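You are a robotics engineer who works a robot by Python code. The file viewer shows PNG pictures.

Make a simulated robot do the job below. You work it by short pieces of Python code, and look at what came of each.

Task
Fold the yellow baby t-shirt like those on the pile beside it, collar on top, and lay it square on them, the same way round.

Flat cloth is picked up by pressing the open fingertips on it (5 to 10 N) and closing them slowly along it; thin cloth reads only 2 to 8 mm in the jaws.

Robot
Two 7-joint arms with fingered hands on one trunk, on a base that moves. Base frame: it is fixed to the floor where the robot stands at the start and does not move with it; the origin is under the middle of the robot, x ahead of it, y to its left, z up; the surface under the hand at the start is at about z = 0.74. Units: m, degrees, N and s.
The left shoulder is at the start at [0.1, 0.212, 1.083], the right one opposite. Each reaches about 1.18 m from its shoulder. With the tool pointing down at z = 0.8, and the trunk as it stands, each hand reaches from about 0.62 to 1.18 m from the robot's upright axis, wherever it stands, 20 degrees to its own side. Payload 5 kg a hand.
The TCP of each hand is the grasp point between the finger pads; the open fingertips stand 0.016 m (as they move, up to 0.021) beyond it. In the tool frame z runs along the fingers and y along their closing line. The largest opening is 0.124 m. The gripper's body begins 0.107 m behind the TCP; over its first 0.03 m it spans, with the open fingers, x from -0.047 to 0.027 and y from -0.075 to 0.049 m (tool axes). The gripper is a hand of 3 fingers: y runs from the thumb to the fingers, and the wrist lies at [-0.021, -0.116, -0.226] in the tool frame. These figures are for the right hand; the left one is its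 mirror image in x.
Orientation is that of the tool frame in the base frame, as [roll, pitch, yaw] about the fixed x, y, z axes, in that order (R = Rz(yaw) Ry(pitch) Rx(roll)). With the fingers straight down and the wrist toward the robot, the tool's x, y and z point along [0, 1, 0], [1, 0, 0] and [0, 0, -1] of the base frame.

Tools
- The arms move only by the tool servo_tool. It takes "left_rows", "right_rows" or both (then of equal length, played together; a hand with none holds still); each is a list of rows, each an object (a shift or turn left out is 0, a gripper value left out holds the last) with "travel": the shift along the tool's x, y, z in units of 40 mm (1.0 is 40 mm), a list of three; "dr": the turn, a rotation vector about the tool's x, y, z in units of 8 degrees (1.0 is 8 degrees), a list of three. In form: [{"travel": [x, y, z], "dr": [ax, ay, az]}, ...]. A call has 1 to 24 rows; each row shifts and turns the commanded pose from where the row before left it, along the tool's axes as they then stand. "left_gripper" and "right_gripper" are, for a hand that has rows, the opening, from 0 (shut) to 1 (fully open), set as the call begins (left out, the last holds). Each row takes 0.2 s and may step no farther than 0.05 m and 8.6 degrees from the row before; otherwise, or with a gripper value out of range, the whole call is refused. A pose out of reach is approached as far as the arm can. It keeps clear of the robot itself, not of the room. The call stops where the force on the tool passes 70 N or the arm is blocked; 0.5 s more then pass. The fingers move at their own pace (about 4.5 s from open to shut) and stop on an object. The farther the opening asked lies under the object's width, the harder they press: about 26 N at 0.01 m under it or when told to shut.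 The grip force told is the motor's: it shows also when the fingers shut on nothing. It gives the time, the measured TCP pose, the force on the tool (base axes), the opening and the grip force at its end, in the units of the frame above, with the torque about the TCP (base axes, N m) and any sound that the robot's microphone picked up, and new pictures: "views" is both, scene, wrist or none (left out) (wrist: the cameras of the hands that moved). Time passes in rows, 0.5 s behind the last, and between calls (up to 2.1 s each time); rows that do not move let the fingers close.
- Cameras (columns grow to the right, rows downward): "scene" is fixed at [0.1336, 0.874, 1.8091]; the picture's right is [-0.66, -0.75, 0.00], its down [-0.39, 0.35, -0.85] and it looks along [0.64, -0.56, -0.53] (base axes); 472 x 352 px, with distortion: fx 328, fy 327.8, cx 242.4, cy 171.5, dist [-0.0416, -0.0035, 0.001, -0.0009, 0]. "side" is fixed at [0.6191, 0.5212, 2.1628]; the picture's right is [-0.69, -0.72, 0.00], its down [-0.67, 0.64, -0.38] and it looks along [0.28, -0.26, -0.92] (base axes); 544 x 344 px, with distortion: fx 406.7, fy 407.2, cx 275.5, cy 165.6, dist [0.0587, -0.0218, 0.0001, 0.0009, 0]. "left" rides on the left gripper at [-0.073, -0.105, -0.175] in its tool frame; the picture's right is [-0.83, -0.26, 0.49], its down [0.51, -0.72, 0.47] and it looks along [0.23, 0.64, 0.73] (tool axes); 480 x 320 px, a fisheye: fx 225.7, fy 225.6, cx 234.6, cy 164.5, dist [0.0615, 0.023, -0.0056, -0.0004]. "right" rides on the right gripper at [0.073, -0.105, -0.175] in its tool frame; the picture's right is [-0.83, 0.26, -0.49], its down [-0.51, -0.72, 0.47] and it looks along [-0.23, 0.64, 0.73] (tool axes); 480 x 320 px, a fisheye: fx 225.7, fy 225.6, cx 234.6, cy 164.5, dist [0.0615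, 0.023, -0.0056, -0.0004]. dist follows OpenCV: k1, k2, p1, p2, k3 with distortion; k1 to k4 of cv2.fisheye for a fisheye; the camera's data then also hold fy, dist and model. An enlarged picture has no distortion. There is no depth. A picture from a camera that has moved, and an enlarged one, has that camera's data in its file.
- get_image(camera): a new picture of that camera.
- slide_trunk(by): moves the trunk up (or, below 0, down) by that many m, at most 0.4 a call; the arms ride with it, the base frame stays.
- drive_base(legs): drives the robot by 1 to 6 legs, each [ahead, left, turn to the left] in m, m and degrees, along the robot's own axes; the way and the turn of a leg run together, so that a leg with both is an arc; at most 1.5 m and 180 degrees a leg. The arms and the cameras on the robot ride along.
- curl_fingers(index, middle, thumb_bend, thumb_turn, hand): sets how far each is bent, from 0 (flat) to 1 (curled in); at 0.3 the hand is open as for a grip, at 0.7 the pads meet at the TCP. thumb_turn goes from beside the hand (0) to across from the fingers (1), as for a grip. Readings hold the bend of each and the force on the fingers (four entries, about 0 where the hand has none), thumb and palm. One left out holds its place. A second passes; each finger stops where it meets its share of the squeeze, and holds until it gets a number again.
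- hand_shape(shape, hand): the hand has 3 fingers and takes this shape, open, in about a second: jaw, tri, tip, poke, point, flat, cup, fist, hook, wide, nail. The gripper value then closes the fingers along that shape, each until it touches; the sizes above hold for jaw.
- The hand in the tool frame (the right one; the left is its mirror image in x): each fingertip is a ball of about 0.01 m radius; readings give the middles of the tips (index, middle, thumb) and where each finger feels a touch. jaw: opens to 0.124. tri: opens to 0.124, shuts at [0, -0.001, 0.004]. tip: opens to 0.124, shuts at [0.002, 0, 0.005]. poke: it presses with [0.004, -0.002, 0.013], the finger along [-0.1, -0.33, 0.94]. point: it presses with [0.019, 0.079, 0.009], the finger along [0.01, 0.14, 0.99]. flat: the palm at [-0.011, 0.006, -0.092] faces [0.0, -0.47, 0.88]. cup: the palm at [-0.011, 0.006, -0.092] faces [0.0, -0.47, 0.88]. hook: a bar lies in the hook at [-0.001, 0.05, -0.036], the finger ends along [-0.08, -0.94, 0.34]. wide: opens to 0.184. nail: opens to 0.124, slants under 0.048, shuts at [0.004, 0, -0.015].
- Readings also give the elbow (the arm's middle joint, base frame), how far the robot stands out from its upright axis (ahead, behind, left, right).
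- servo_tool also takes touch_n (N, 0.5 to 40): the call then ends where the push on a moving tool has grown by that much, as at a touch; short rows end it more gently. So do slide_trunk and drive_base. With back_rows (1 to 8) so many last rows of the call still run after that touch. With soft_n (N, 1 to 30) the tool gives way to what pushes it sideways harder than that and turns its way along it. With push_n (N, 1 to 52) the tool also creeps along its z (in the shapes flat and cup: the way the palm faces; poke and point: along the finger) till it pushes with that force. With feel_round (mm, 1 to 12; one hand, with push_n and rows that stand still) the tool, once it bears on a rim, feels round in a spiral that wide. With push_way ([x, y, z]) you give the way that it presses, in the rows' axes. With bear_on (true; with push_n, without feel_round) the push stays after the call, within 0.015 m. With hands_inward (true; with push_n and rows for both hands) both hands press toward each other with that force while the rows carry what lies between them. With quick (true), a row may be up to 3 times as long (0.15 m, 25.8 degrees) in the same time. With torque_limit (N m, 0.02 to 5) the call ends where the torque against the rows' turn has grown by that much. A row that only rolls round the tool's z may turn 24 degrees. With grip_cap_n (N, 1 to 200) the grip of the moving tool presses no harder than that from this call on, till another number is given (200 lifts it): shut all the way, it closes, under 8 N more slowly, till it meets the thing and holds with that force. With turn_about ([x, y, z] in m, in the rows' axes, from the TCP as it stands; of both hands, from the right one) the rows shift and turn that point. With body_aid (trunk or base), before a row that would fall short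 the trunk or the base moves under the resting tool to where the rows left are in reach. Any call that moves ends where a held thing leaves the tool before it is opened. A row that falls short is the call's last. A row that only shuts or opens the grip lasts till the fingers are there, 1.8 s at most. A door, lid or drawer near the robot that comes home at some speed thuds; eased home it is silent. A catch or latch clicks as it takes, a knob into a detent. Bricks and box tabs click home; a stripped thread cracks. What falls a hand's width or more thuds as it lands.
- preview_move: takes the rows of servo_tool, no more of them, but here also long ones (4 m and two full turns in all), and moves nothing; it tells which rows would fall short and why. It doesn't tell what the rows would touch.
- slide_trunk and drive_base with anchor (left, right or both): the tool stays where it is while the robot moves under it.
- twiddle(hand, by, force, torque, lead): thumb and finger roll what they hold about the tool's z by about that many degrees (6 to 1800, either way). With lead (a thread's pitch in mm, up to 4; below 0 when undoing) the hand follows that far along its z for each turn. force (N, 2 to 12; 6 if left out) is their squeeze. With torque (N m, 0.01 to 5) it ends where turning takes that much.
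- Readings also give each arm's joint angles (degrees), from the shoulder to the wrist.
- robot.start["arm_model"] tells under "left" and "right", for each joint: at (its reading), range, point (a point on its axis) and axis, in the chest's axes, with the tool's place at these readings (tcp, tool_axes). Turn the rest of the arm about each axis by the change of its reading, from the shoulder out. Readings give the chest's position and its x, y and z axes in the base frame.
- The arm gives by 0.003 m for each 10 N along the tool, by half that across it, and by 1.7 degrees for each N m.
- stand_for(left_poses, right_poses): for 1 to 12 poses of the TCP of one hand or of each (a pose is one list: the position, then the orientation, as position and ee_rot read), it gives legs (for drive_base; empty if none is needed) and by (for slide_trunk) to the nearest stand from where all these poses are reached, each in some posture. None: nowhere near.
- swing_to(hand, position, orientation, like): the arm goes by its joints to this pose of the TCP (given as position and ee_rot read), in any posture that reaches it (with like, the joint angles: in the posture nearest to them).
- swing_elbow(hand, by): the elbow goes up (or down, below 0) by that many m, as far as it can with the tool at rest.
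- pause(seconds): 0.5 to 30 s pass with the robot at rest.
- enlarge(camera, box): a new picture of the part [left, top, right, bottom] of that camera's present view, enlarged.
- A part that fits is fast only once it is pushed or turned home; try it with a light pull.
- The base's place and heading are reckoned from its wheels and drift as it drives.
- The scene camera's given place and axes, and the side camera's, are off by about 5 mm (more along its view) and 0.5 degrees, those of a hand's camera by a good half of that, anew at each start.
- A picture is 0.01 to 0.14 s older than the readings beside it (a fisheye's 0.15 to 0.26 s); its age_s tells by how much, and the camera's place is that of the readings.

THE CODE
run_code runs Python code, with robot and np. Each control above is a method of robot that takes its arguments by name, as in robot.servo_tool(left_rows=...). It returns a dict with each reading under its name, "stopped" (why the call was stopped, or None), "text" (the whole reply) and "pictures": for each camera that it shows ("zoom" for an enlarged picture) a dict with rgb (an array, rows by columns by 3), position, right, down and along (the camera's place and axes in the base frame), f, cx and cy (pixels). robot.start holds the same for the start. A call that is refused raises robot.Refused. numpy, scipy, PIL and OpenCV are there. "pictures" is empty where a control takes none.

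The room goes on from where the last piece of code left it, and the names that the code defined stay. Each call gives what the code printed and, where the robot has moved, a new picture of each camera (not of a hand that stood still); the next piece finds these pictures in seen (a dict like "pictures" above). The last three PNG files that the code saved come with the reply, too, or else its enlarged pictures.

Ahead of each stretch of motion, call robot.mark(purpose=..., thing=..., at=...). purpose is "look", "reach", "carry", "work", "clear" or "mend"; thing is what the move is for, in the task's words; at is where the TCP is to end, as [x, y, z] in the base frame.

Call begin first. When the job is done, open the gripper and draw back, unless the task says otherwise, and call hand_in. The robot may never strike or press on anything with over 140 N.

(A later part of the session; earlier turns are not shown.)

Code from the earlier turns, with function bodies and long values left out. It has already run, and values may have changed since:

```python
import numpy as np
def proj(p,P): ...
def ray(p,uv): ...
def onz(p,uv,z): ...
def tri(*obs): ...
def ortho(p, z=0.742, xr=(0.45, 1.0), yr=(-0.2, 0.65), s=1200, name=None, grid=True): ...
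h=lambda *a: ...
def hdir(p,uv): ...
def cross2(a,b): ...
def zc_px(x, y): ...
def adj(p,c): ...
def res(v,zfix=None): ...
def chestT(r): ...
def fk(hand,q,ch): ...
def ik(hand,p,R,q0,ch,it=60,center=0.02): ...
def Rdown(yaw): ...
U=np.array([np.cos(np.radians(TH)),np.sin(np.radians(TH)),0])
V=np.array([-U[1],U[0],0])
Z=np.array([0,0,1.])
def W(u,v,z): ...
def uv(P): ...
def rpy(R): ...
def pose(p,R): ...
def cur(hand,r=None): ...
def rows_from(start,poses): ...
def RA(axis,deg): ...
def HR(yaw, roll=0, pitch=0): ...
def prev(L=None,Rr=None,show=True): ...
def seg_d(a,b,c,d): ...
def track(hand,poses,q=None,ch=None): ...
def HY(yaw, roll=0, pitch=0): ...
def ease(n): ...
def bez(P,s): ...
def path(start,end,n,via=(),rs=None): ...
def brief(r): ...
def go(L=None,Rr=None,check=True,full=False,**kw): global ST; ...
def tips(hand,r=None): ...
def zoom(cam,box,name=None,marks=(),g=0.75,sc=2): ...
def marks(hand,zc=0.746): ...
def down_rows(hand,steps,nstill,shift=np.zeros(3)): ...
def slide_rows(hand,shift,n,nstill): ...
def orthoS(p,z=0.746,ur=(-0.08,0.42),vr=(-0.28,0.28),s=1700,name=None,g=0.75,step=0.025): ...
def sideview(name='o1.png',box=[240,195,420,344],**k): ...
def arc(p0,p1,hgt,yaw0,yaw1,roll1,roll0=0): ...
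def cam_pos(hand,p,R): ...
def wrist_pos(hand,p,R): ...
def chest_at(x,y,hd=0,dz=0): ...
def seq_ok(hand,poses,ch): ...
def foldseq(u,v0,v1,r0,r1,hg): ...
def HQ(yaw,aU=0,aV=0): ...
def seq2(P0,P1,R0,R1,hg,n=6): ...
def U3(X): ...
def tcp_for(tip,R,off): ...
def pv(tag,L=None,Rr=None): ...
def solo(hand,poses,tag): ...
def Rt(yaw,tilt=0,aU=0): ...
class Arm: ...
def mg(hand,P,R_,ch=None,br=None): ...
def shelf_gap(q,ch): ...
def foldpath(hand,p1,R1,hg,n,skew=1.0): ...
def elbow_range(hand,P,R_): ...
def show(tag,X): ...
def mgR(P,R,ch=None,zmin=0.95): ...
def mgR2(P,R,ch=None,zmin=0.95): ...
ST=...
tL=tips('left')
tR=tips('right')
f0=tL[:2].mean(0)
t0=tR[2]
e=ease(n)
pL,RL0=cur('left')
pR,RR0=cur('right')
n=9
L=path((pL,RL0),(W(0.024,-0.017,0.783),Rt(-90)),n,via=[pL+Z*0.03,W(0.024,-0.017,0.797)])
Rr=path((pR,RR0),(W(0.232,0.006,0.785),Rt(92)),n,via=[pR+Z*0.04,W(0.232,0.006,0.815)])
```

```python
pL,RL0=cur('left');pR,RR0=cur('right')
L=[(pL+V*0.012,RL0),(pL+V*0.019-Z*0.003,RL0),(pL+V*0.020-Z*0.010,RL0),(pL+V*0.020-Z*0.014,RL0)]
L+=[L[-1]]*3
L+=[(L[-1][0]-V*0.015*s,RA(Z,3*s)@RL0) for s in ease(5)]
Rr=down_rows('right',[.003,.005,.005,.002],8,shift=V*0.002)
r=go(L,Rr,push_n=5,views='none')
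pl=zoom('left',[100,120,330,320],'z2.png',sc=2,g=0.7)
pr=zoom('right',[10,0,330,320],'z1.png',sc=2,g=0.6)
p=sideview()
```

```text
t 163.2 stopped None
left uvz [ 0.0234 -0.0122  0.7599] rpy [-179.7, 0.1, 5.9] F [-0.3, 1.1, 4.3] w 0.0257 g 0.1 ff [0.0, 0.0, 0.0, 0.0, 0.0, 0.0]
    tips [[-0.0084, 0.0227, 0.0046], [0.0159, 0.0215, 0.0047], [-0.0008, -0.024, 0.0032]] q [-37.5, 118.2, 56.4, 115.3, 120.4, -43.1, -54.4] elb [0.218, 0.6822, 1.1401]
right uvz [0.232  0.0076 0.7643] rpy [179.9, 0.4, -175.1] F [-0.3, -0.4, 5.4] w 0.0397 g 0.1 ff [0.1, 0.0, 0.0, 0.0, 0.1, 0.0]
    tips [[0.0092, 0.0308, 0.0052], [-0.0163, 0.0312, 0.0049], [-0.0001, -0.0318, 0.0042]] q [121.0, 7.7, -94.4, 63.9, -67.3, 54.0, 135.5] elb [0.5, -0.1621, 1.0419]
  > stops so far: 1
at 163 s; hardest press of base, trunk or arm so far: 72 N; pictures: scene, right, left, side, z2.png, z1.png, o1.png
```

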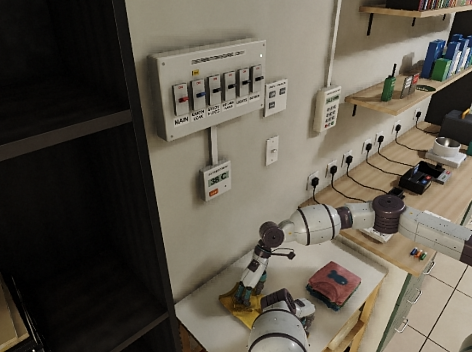

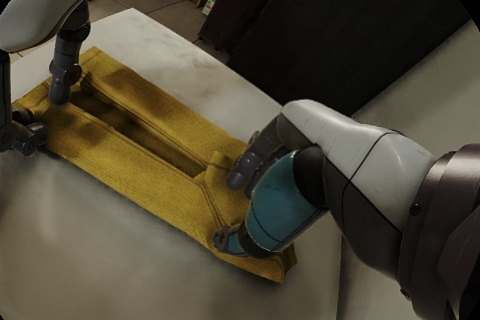

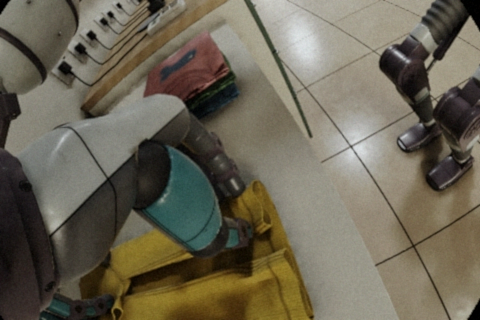

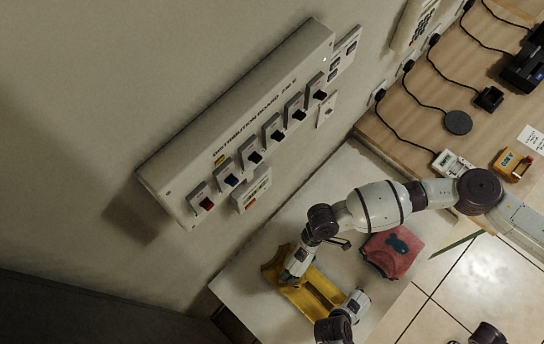

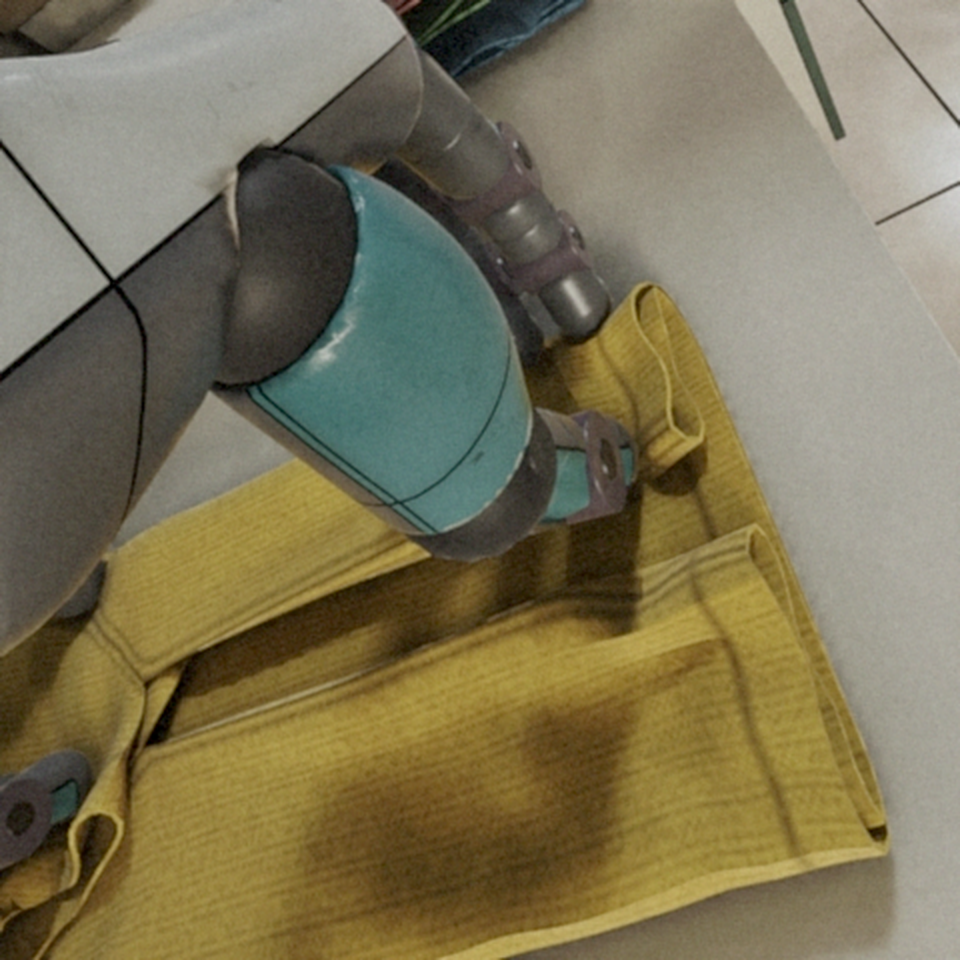

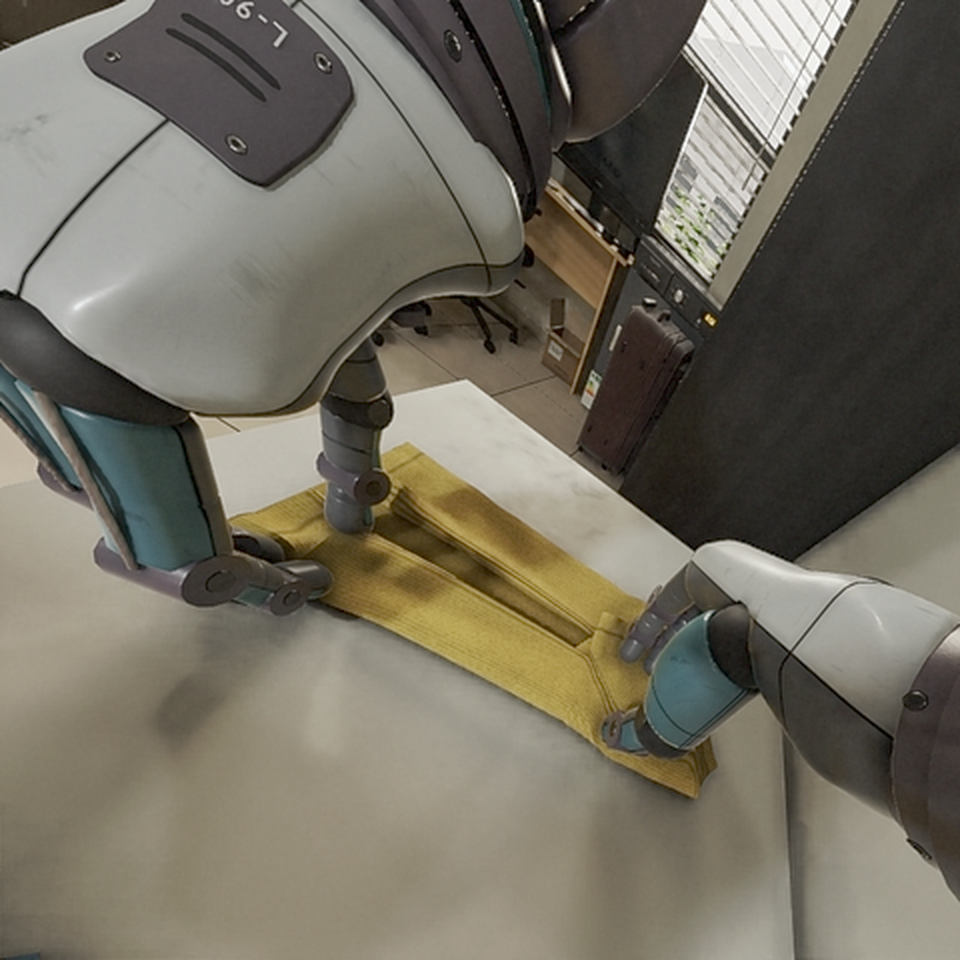

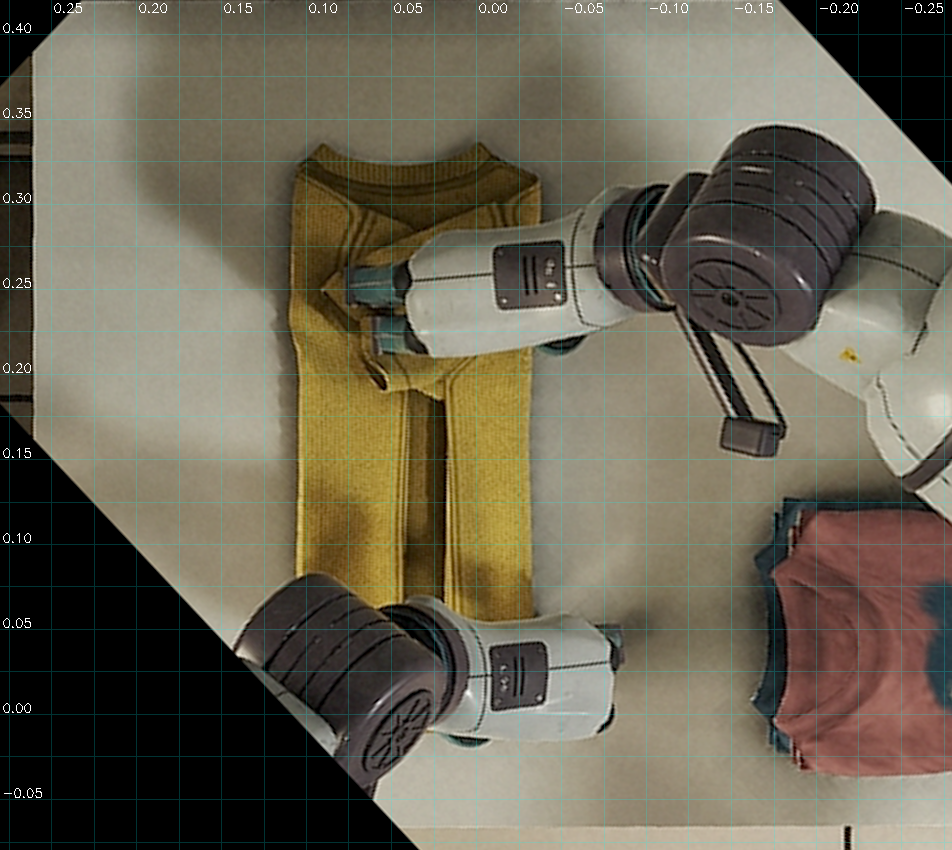

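```python
ch=chestT(ST)
for P,R in[((0.012,0.027,0.76),Rt(0)),((0.012,0.027,0.76),Rt(-10)),((0.16,0.03,0.89),Rt(0,8)),((0.30,0.03,0.79),Rt(0,15)),((0.30,0.03,0.79),Rt(0,25)),((0.34,0.03,0.79),Rt(0,0))]:
    m,q,E=mg('left',W(*P),R);print('L',P,m,q,E,round(shelf_gap(q,ch),2))
for P,R in[((0.175,0.036,0.76),Rt(0)),((0.22,0.036,0.93),Rt(0)),((0.14,-0.05,0.97),Rt(-45)),((0.045,-0.13,0.96),Rt(-90)),((0.045,-0.13,0.96),Rt(-90,15)),((0.045,-0.24,0.89),Rt(-90,20)),((0.045,-0.32,0.825),Rt(-90,30)),((0.045,-0.32,0.825),Rt(-90,45)),((0.045,-0.32,0.825),Rt(-90,0))]:
    print('R',P,mgR(W(*P),R))
```

```text
L (0.012, 0.027, 0.76) 7 [-51.0, 110.0, 71.0, 137.0, 41.0, -67.0, 79.0] [0.16, 0.71, 1.08] 0.35
L (0.012, 0.027, 0.76) 8 [-52.0, 108.0, 72.0, 136.0, 44.0, -59.0, 67.0] [0.14, 0.72, 1.08] 0.35
L (0.16, 0.03, 0.89) 25 [-41.0, 122.0, 79.0, 112.0, 72.0, -70.0, 58.0] [0.25, 0.66, 1.15] 0.25
L (0.3, 0.03, 0.79) 10 [-55.0, 137.0, 86.0, 82.0, 75.0, -68.0, 42.0] [0.35, 0.58, 1.08] 0.19
L (0.3, 0.03, 0.79) 5 [-56.0, 142.0, 88.0, 72.0, 83.0, -76.0, 34.0] [0.38, 0.55, 1.07] 0.19
L (0.34, 0.03, 0.79) 12 [-53.0, 135.0, 79.0, 86.0, 63.0, -54.0, 52.0] [0.34, 0.59, 1.09] 0.19
R (0.175, 0.036, 0.76) (27, [116.0, 4.0, -90.0, 87.0, -137.0, 86.0, -94.0], [0.49, -0.13, 1.0])
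R (0.22, 0.036, 0.93) (25, [132.0, 2.0, -89.0, 81.0, -121.0, 85.0, -100.0], [0.5, -0.12, 1.14])
R (0.14, -0.05, 0.97) (17, [152.0, 1.0, -107.0, 89.0, -92.0, 98.0, -52.0], [0.45, -0.11, 1.29])
R (0.045, -0.13, 0.96) (10, [160.0, 2.0, -115.0, 96.0, -63.0, 103.0, -10.0], [0.43, -0.13, 1.34])
R (0.045, -0.13, 0.96) (16, [154.0, 13.0, -106.0, 102.0, -68.0, 98.0, -7.0], [0.45, -0.21, 1.3])
R (0.045, -0.24, 0.89) (22, [148.0, 29.0, -108.0, 114.0, -78.0, 93.0, -9.0], [0.44, -0.34, 1.24])
R (0.045, -0.32, 0.825) (24, [143.0, 44.0, -112.0, 120.0, -86.0, 82.0, -16.0], [0.4, -0.45, 1.19])
R (0.045, -0.32, 0.825) (23, [121.0, 54.0, -86.0, 121.0, -90.0, 84.0, -22.0], [0.35, -0.51, 1.06])
R (0.045, -0.32, 0.825) (18, [151.0, 22.0, -124.0, 114.0, -81.0, 97.0, -7.0], [0.45, -0.29, 1.26])
at 163 s; hardest press of base, trunk or arm so far: 72 N; pictures: none, as the robot has not moved
```

```python
pL,RL0=cur('left');pR,RR0=cur('right')
n=16
fl=[(pL+Z*0.012,RL0)];fr=[(pR+Z*0.012,RR0)]
L=fl+path(fl[0],(W(0.013,0.027,0.795),Rt(-2)),n,via=[pL+Z*0.055,W(0.015,0.027,0.825)])
Rr=fr+path(fr[0],(W(0.20,-0.19,0.85),Rt(92)),n,via=[pR+Z*0.09])
print([mg('left',*a)[0] for a in L])
robot.mark(purpose='reach',thing="the yellow t-shirt's hem",at=W(0.012,0.027,0.76).tolist())
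r=go(L,Rr,left_gripper=0.33,right_gripper=0.36,views='none')
pl=zoom('left',[140,120,380,320],'z2.png',sc=2,g=0.7)
orthoS(robot.get_image(camera='left')['pictures']['left'],z=0.748,name='o2.png',g=0.75)
p=sideview()
print([uv(t).round(3) for t in tips('left')])
```

```text
[28, 28, 27, 25, 23, 21, 19, 17, 15, 13, 11, 10, 8, 8, 7, 7, 6]
t 167.0 stopped None
left uvz [0.0133 0.0266 0.7926] rpy [-180.0, 0.7, 91.0] F [-0.1, -0.1, -0.2] w 0.0389 g 0.1 ff [0.0, 0.0, 0.0, 0.0, 0.1, 0.0]
    tips [[-0.0092, 0.0296, 0.0053], [0.0157, 0.0302, 0.0046], [-0.0004, -0.0318, 0.0041]] q [-28.0, 112.5, 49.3, 137.4, 45.8, -59.8, 81.4] elb [0.1661, 0.7032, 1.159]
right uvz [ 0.201  -0.19    0.8473] rpy [179.9, -0.1, -175.1] F [-0.2, 0.1, -0.1] w 0.0454 g 0.1 ff [0.0, 0.1, 0.1, 0.0, 0.0, 0.1]
    tips [[0.0087, 0.0326, 0.0049], [-0.0146, 0.0321, 0.005], [0.0003, -0.0339, 0.003]] q [125.7, 31.1, -91.5, 85.0, -64.9, 59.9, 135.4] elb [0.4631, -0.353, 1.0859]
  > stops so far: 1
[array([0.043, 0.016, 0.787]), array([0.044, 0.041, 0.788]), array([-0.018,  0.027,  0.789])]
at 167 s; hardest press of base, trunk or arm so far: 72 N; pictures: scene, right, left, side, z2.png, o2.png, o1.png
```

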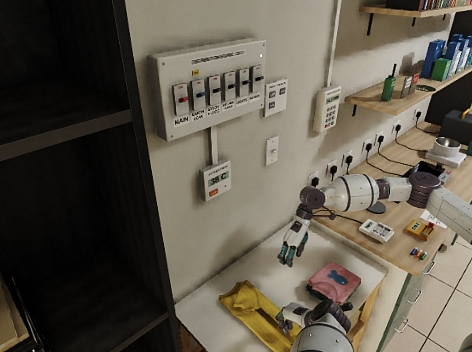

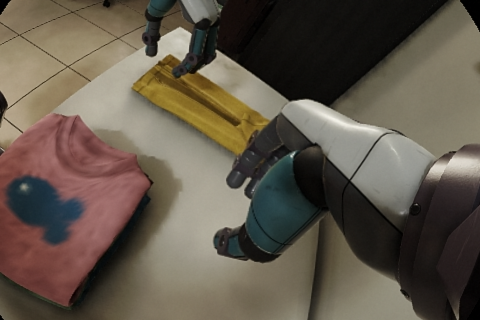

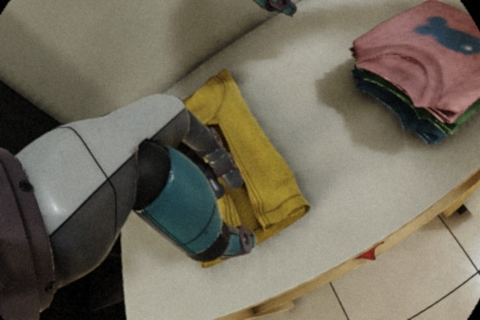

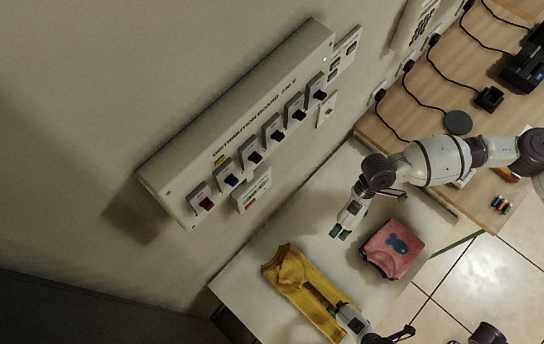

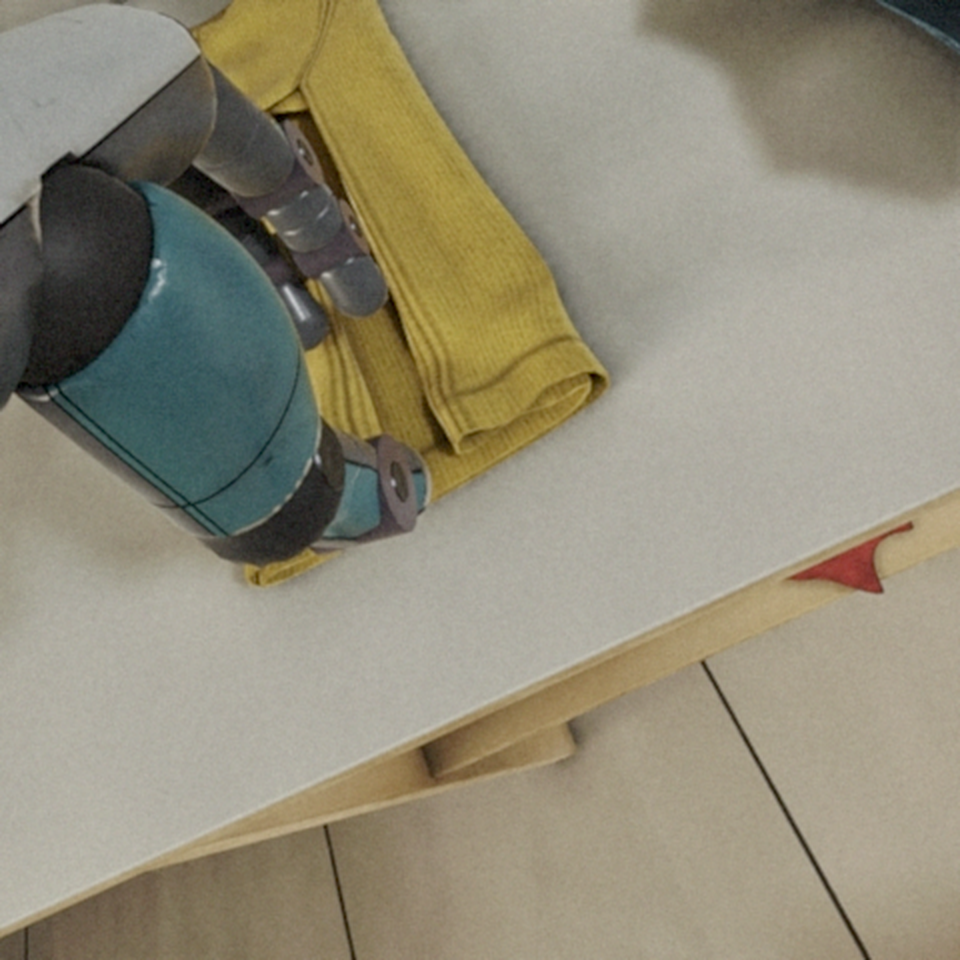

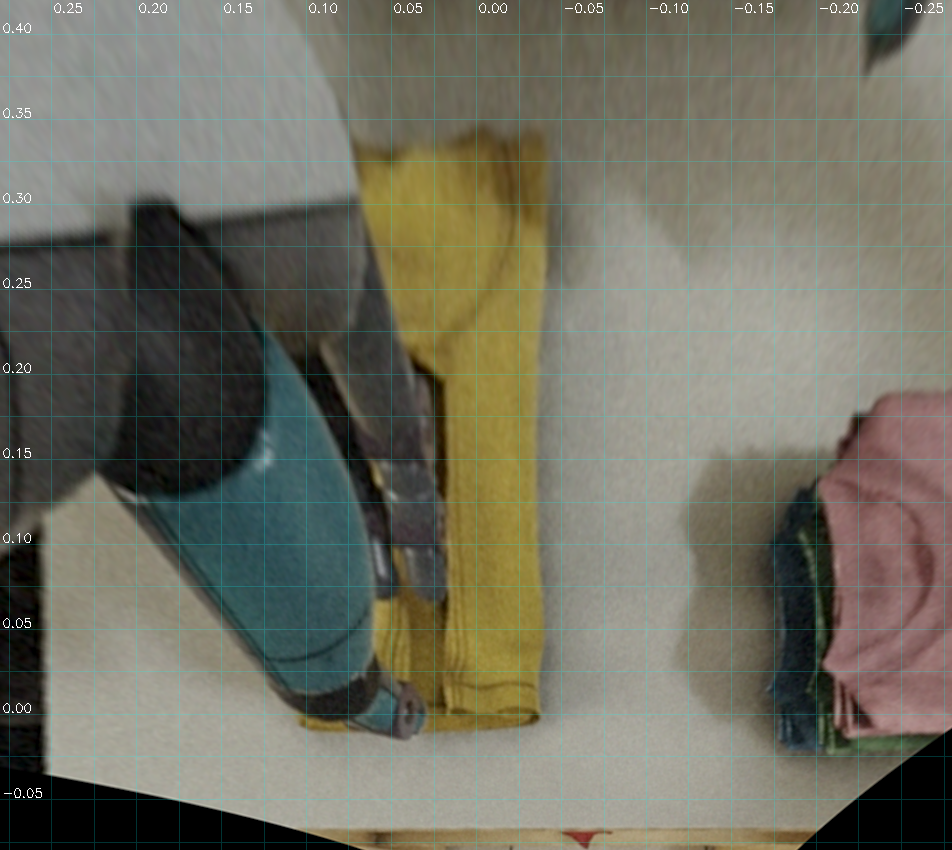

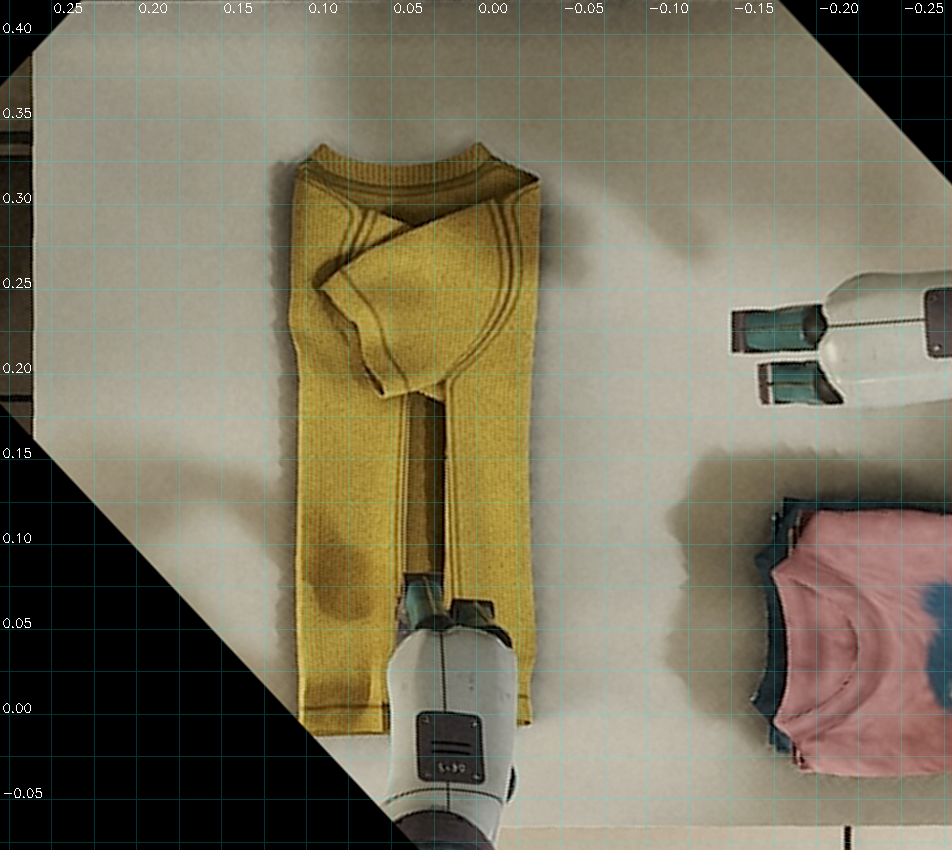

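```python
r=go(down_rows('left',[.005,.008,.007],8,shift=-U*0.005+V*0.001),None,push_n=6,views='none')
pl=zoom('left',[170,130,330,290],'z1.png',sc=2,g=0.7)
if r and r['left_contact_force'][2]>4:
    robot.mark(purpose='work',thing="the yellow t-shirt's hem",at=W(0.021,0.028,0.759).tolist())
    r=go(slide_rows('left',U*0.013,8,4),None,left_gripper=0.0,push_n=6,views='none')
    pl=zoom('left',[170,130,330,290],'z2.png',sc=2,g=0.7)
    pr=zoom('right',[110,20,230,140],'z3.png',sc=2,g=0.6)
```

```text
t 169.6 stopped None
left uvz [0.0084 0.027  0.7597] rpy [179.6, 0.6, 90.9] F [-0.4, -0.2, 6.1] w 0.04 g 0.2 ff [0.0, 0.1, 0.0, 0.0, 0.1, 0.0]
    tips [[-0.0092, 0.0296, 0.0053], [0.0155, 0.0301, 0.004], [-0.0004, -0.0318, 0.0041]] q [-31.6, 113.1, 47.7, 137.1, 39.6, -58.7, 84.8] elb [0.174, 0.7011, 1.1471]
right uvz [ 0.2005 -0.1898  0.8473] rpy [179.9, -0.2, -175.1] F [-0.2, 0.0, 0.0] w 0.0454 g 0.1 ff [0.0, 0.0, 0.0, 0.1, 0.0, 0.0]
    tips [[0.0087, 0.0326, 0.0049], [-0.0146, 0.0321, 0.005], [0.0003, -0.0339, 0.003]] q [125.7, 31.0, -91.6, 85.0, -64.9, 60.0, 135.4] elb [0.4628, -0.3519, 1.086]
  > stops so far: 1
t 172.3 stopped None
left uvz [0.0216 0.0278 0.7603] rpy [179.9, 0.6, 90.9] F [0.0, 0.3, 4.1] w 0.0 g 25.8 ff [0.0, 0.0, 0.0, 0.0, 0.1, 0.0]
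    tips [[-0.0058, 0.0067, 0.0061], [0.0152, 0.005, 0.0042], [0.002, -0.0114, 0.0047]] q [-31.4, 114.2, 47.9, 135.3, 41.0, -57.7, 84.1] elb [0.182, 0.6969, 1.1511]
right uvz [ 0.2006 -0.1896  0.8474] rpy [179.9, -0.2, -175.1] F [-0.3, 0.1, -0.3] w 0.0454 g 0.0 ff [0.0, 0.0, 0.0, 0.0, 0.0, 0.1]
    tips [[0.0087, 0.0326, 0.0049], [-0.0146, 0.0321, 0.005], [0.0003, -0.0339, 0.003]] q [125.7, 31.0, -91.6, 85.0, -64.9, 60.0, 135.4] elb [0.4628, -0.3519, 1.086]
  > stops so far: 1
at 172 s; hardest press of base, trunk or arm so far: 72 N; pictures: scene, left, side, z1.png, z2.png, z3.png
```

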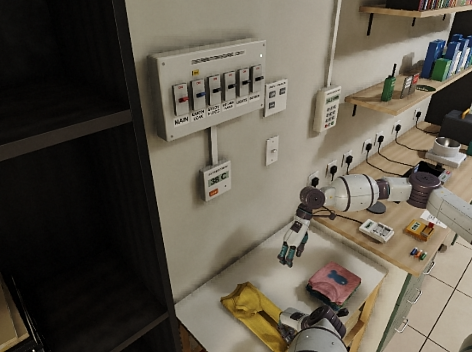

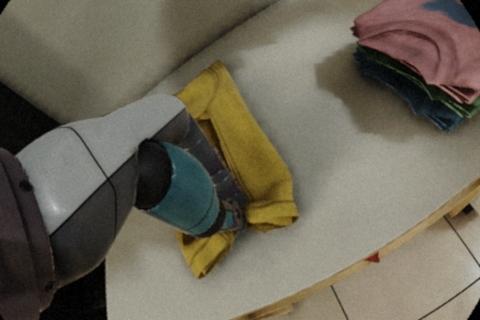

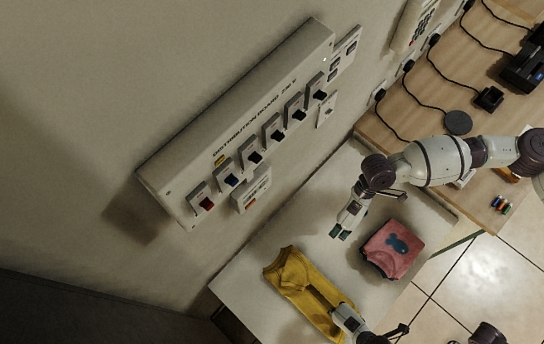

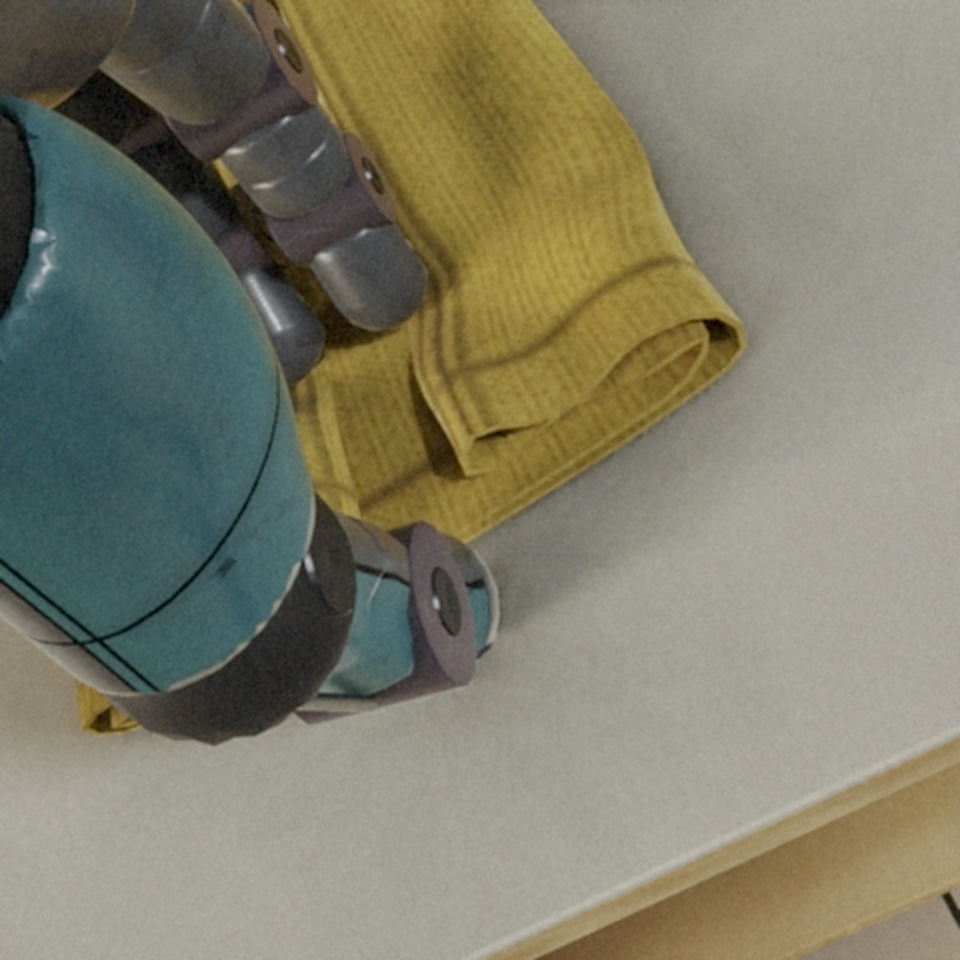

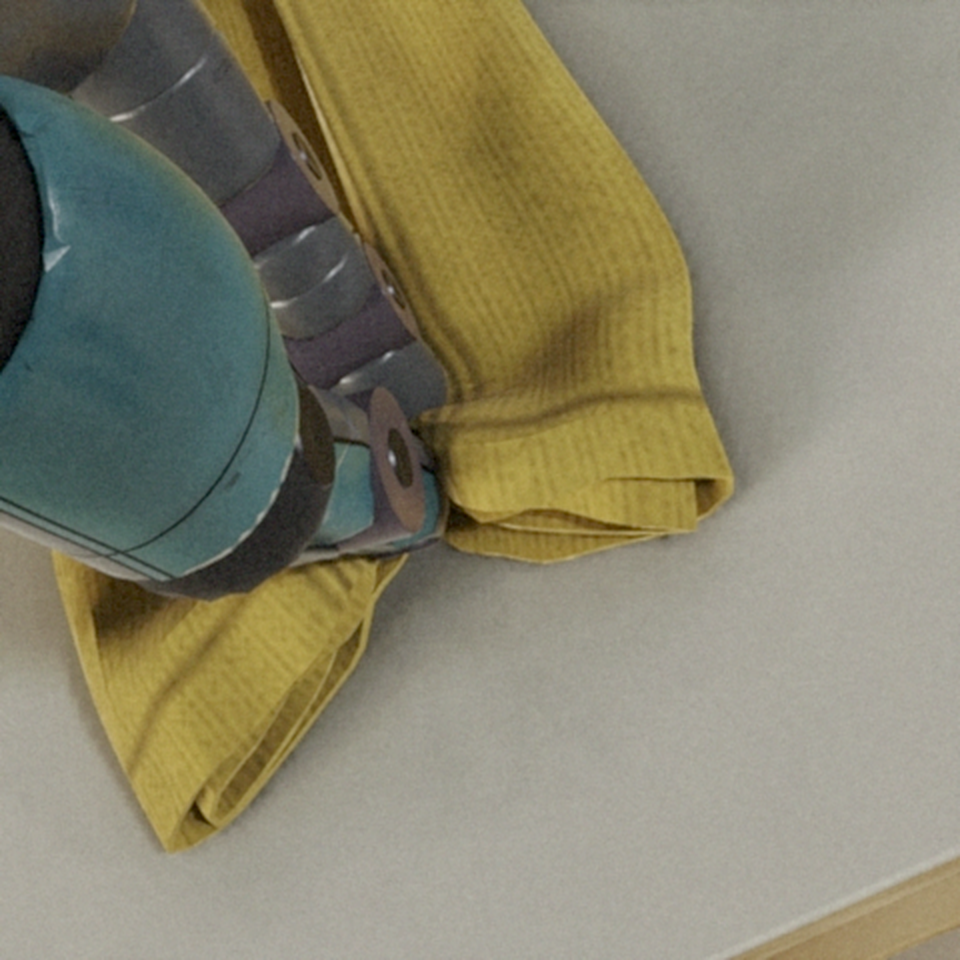

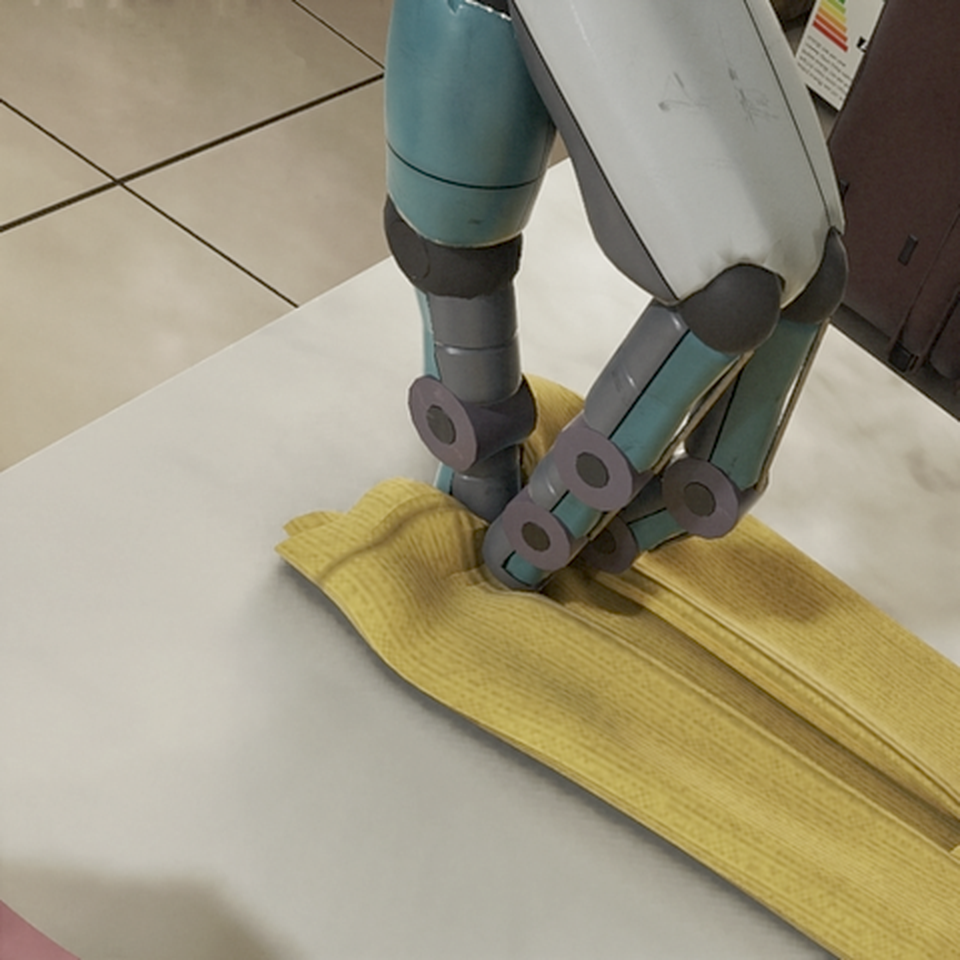

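```python
pL,RL0=cur('left')
L=path((pL,RL0),(W(0.268,0.029,0.80),Rt(0,18)),20,via=[W(0.05,0.028,0.88),W(0.19,0.029,0.92)],rs=lambda s:s**1.5)
print([mg('left',*a)[0] for a in L])
robot.mark(purpose='work',thing="the yellow t-shirt's hem",at=L[-1][0].tolist())
r=go(L,None,views='none')
pl=zoom('left',[100,60,380,320],'z2.png',sc=2,g=0.7)
pr=zoom('right',[130,0,330,200],'z3.png',sc=2,g=0.6)
p=sideview()
```

```text
[9, 9, 9, 10, 11, 13, 15, 18, 22, 26, 25, 23, 21, 19, 18, 16, 15, 13, 12, 12]
t 176.7 stopped None
left uvz [0.2686 0.0278 0.7965] rpy [-162.1, -0.3, 93.0] F [0.1, 0.1, -0.4] w 0.0 g 26.1 ff [0.0, 0.0, 0.0, 0.0, 0.0, 0.0]
    tips [[-0.0058, 0.0067, 0.0061], [0.0152, 0.005, 0.0042], [0.002, -0.0114, 0.0047]] q [-35.3, 140.4, 55.1, 85.7, 92.6, -54.9, 44.9] elb [0.3511, 0.5639, 1.1941]
right uvz [ 0.2011 -0.1899  0.8469] rpy [-180.0, -0.2, -175.1] F [-0.2, 0.1, -0.3] w 0.0454 g 0.0 ff [0.1, 0.0, 0.0, 0.0, 0.1, 0.0]
    tips [[0.0087, 0.0326, 0.0049], [-0.0146, 0.0321, 0.005], [0.0003, -0.0339, 0.003]] q [125.7, 31.0, -91.6, 85.0, -64.9, 60.0, 135.4] elb [0.4628, -0.3519, 1.086]
  > stops so far: 1
at 177 s; hardest press of base, trunk or arm so far: 72 N; pictures: scene, left, side, z2.png, z3.png, o1.png
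```

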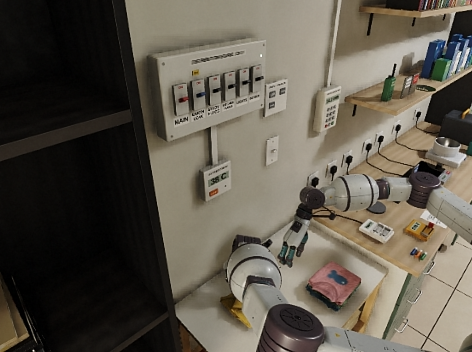

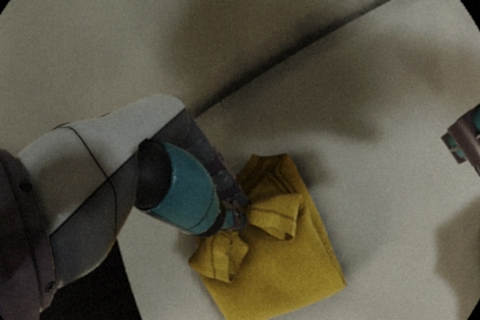

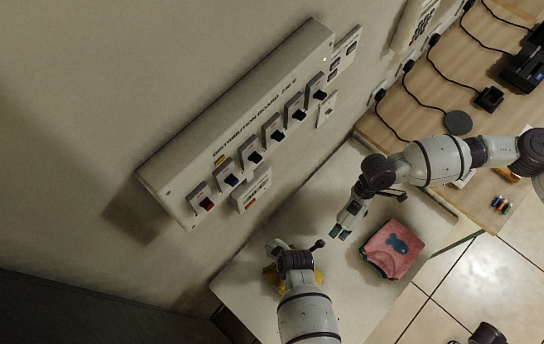

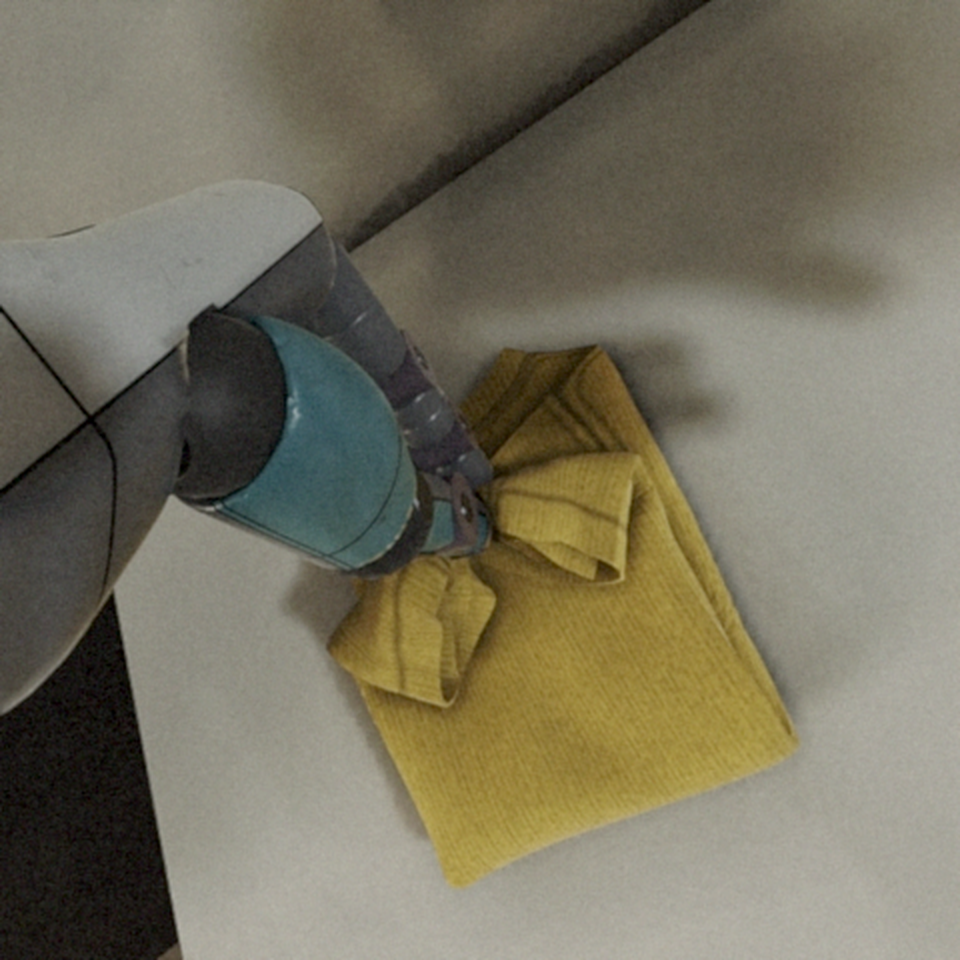

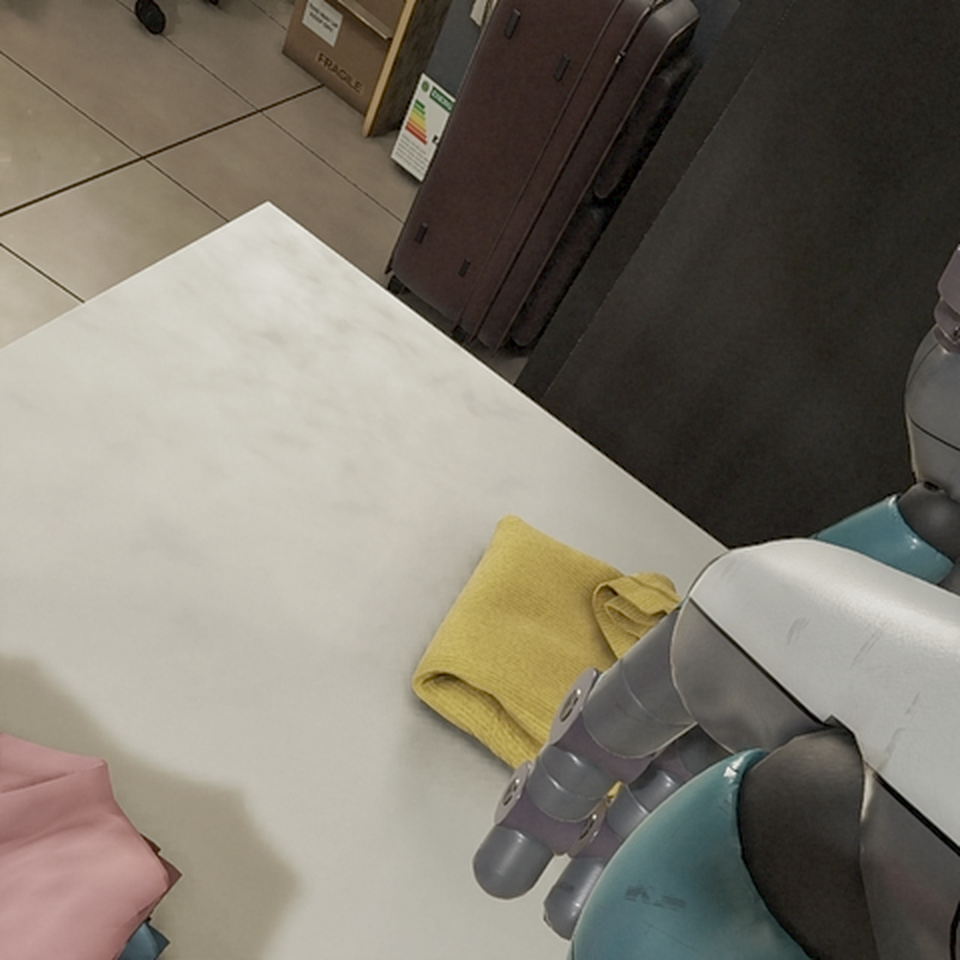

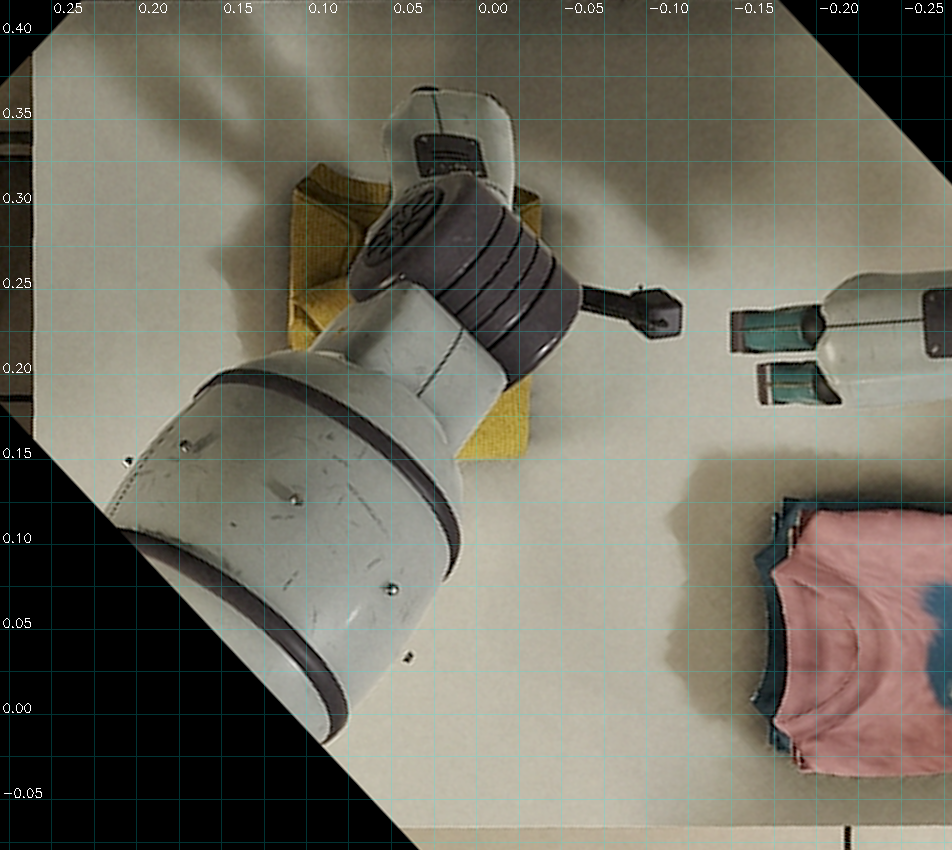

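```python
t0=tips('left')[2];print(uv(t0))
n=13;L=[];e=ease(n)
for i in range(n):
    s=e[i];t=(i+1)*0.2
    Ri=Rt(0,18-24*s)
    oy=-min(0.0114+0.0137*max(0,t-0.3)*1.1,0.0305)
    tip=t0+(W(0.313,0.030,0)-t0)*np.array([1,1,0])*s+Z*((0.779-t0[2])*min(1,2*s)-0.006*max(0,2*s-1))
    L.append((tcp_for(tip,Ri,[0.001,oy,0.004]),Ri))
print([(uv(a[0]).round(3).tolist(),mg('left',*a)[0]) for a in L])
robot.mark(purpose='work',thing="the yellow t-shirt's hem",at=L[-1][0].tolist())
r=go(L,None,left_gripper=0.32,views='none')
pl=zoom('left',[100,60,380,320],'z2.png',sc=2,g=0.7)
pr=zoom('right',[130,0,330,200],'z3.png',sc=2,g=0.6)
p=sideview()
```

```text
[0.25632925 0.02978453 0.79554186]
[([0.27, 0.029, 0.795], 12), ([0.274, 0.029, 0.793], 12), ([0.281, 0.029, 0.79], 12), ([0.289, 0.029, 0.788], 12), ([0.298, 0.029, 0.785], 12), ([0.307, 0.029, 0.782], 12), ([0.316, 0.029, 0.78], 12), ([0.324, 0.029, 0.78], 12), ([0.33, 0.029, 0.78], 12), ([0.335, 0.029, 0.78], 12), ([0.339, 0.029, 0.78], 12), ([0.341, 0.029, 0.78], 12), ([0.343, 0.029, 0.78], 13)]
t 179.8 stopped None
left uvz [0.342  0.0293 0.7794] rpy [174.4, 0.1, 93.1] F [-0.3, 0.1, -0.5] w 0.0394 g 0.0 ff [0.0, 0.0, 0.1, 0.0, 0.1, 0.0]
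    tips [[-0.0084, 0.0303, 0.0046], [0.0148, 0.0295, 0.0047], [0.0, -0.0316, 0.0033]] q [-37.9, 139.0, 53.5, 89.1, 59.3, -39.0, 69.7] elb [0.3479, 0.574, 1.172]
right uvz [ 0.201  -0.1896  0.8471] rpy [-180.0, -0.2, -175.1] F [-0.1, -0.1, -0.2] w 0.0454 g 0.1 ff [0.0, 0.0, 0.0, 0.1, 0.0, 0.1]
    tips [[0.0087, 0.0326, 0.0049], [-0.0146, 0.0321, 0.005], [0.0003, -0.0339, 0.003]] q [125.9, 31.0, -91.5, 85.0, -64.9, 60.0, 135.5] elb [0.4631, -0.3521, 1.0851]
  > stops so far: 1
at 180 s; hardest press of base, trunk or arm so far: 72 N; pictures: scene, left, side, z2.png, z3.png, o1.png
```

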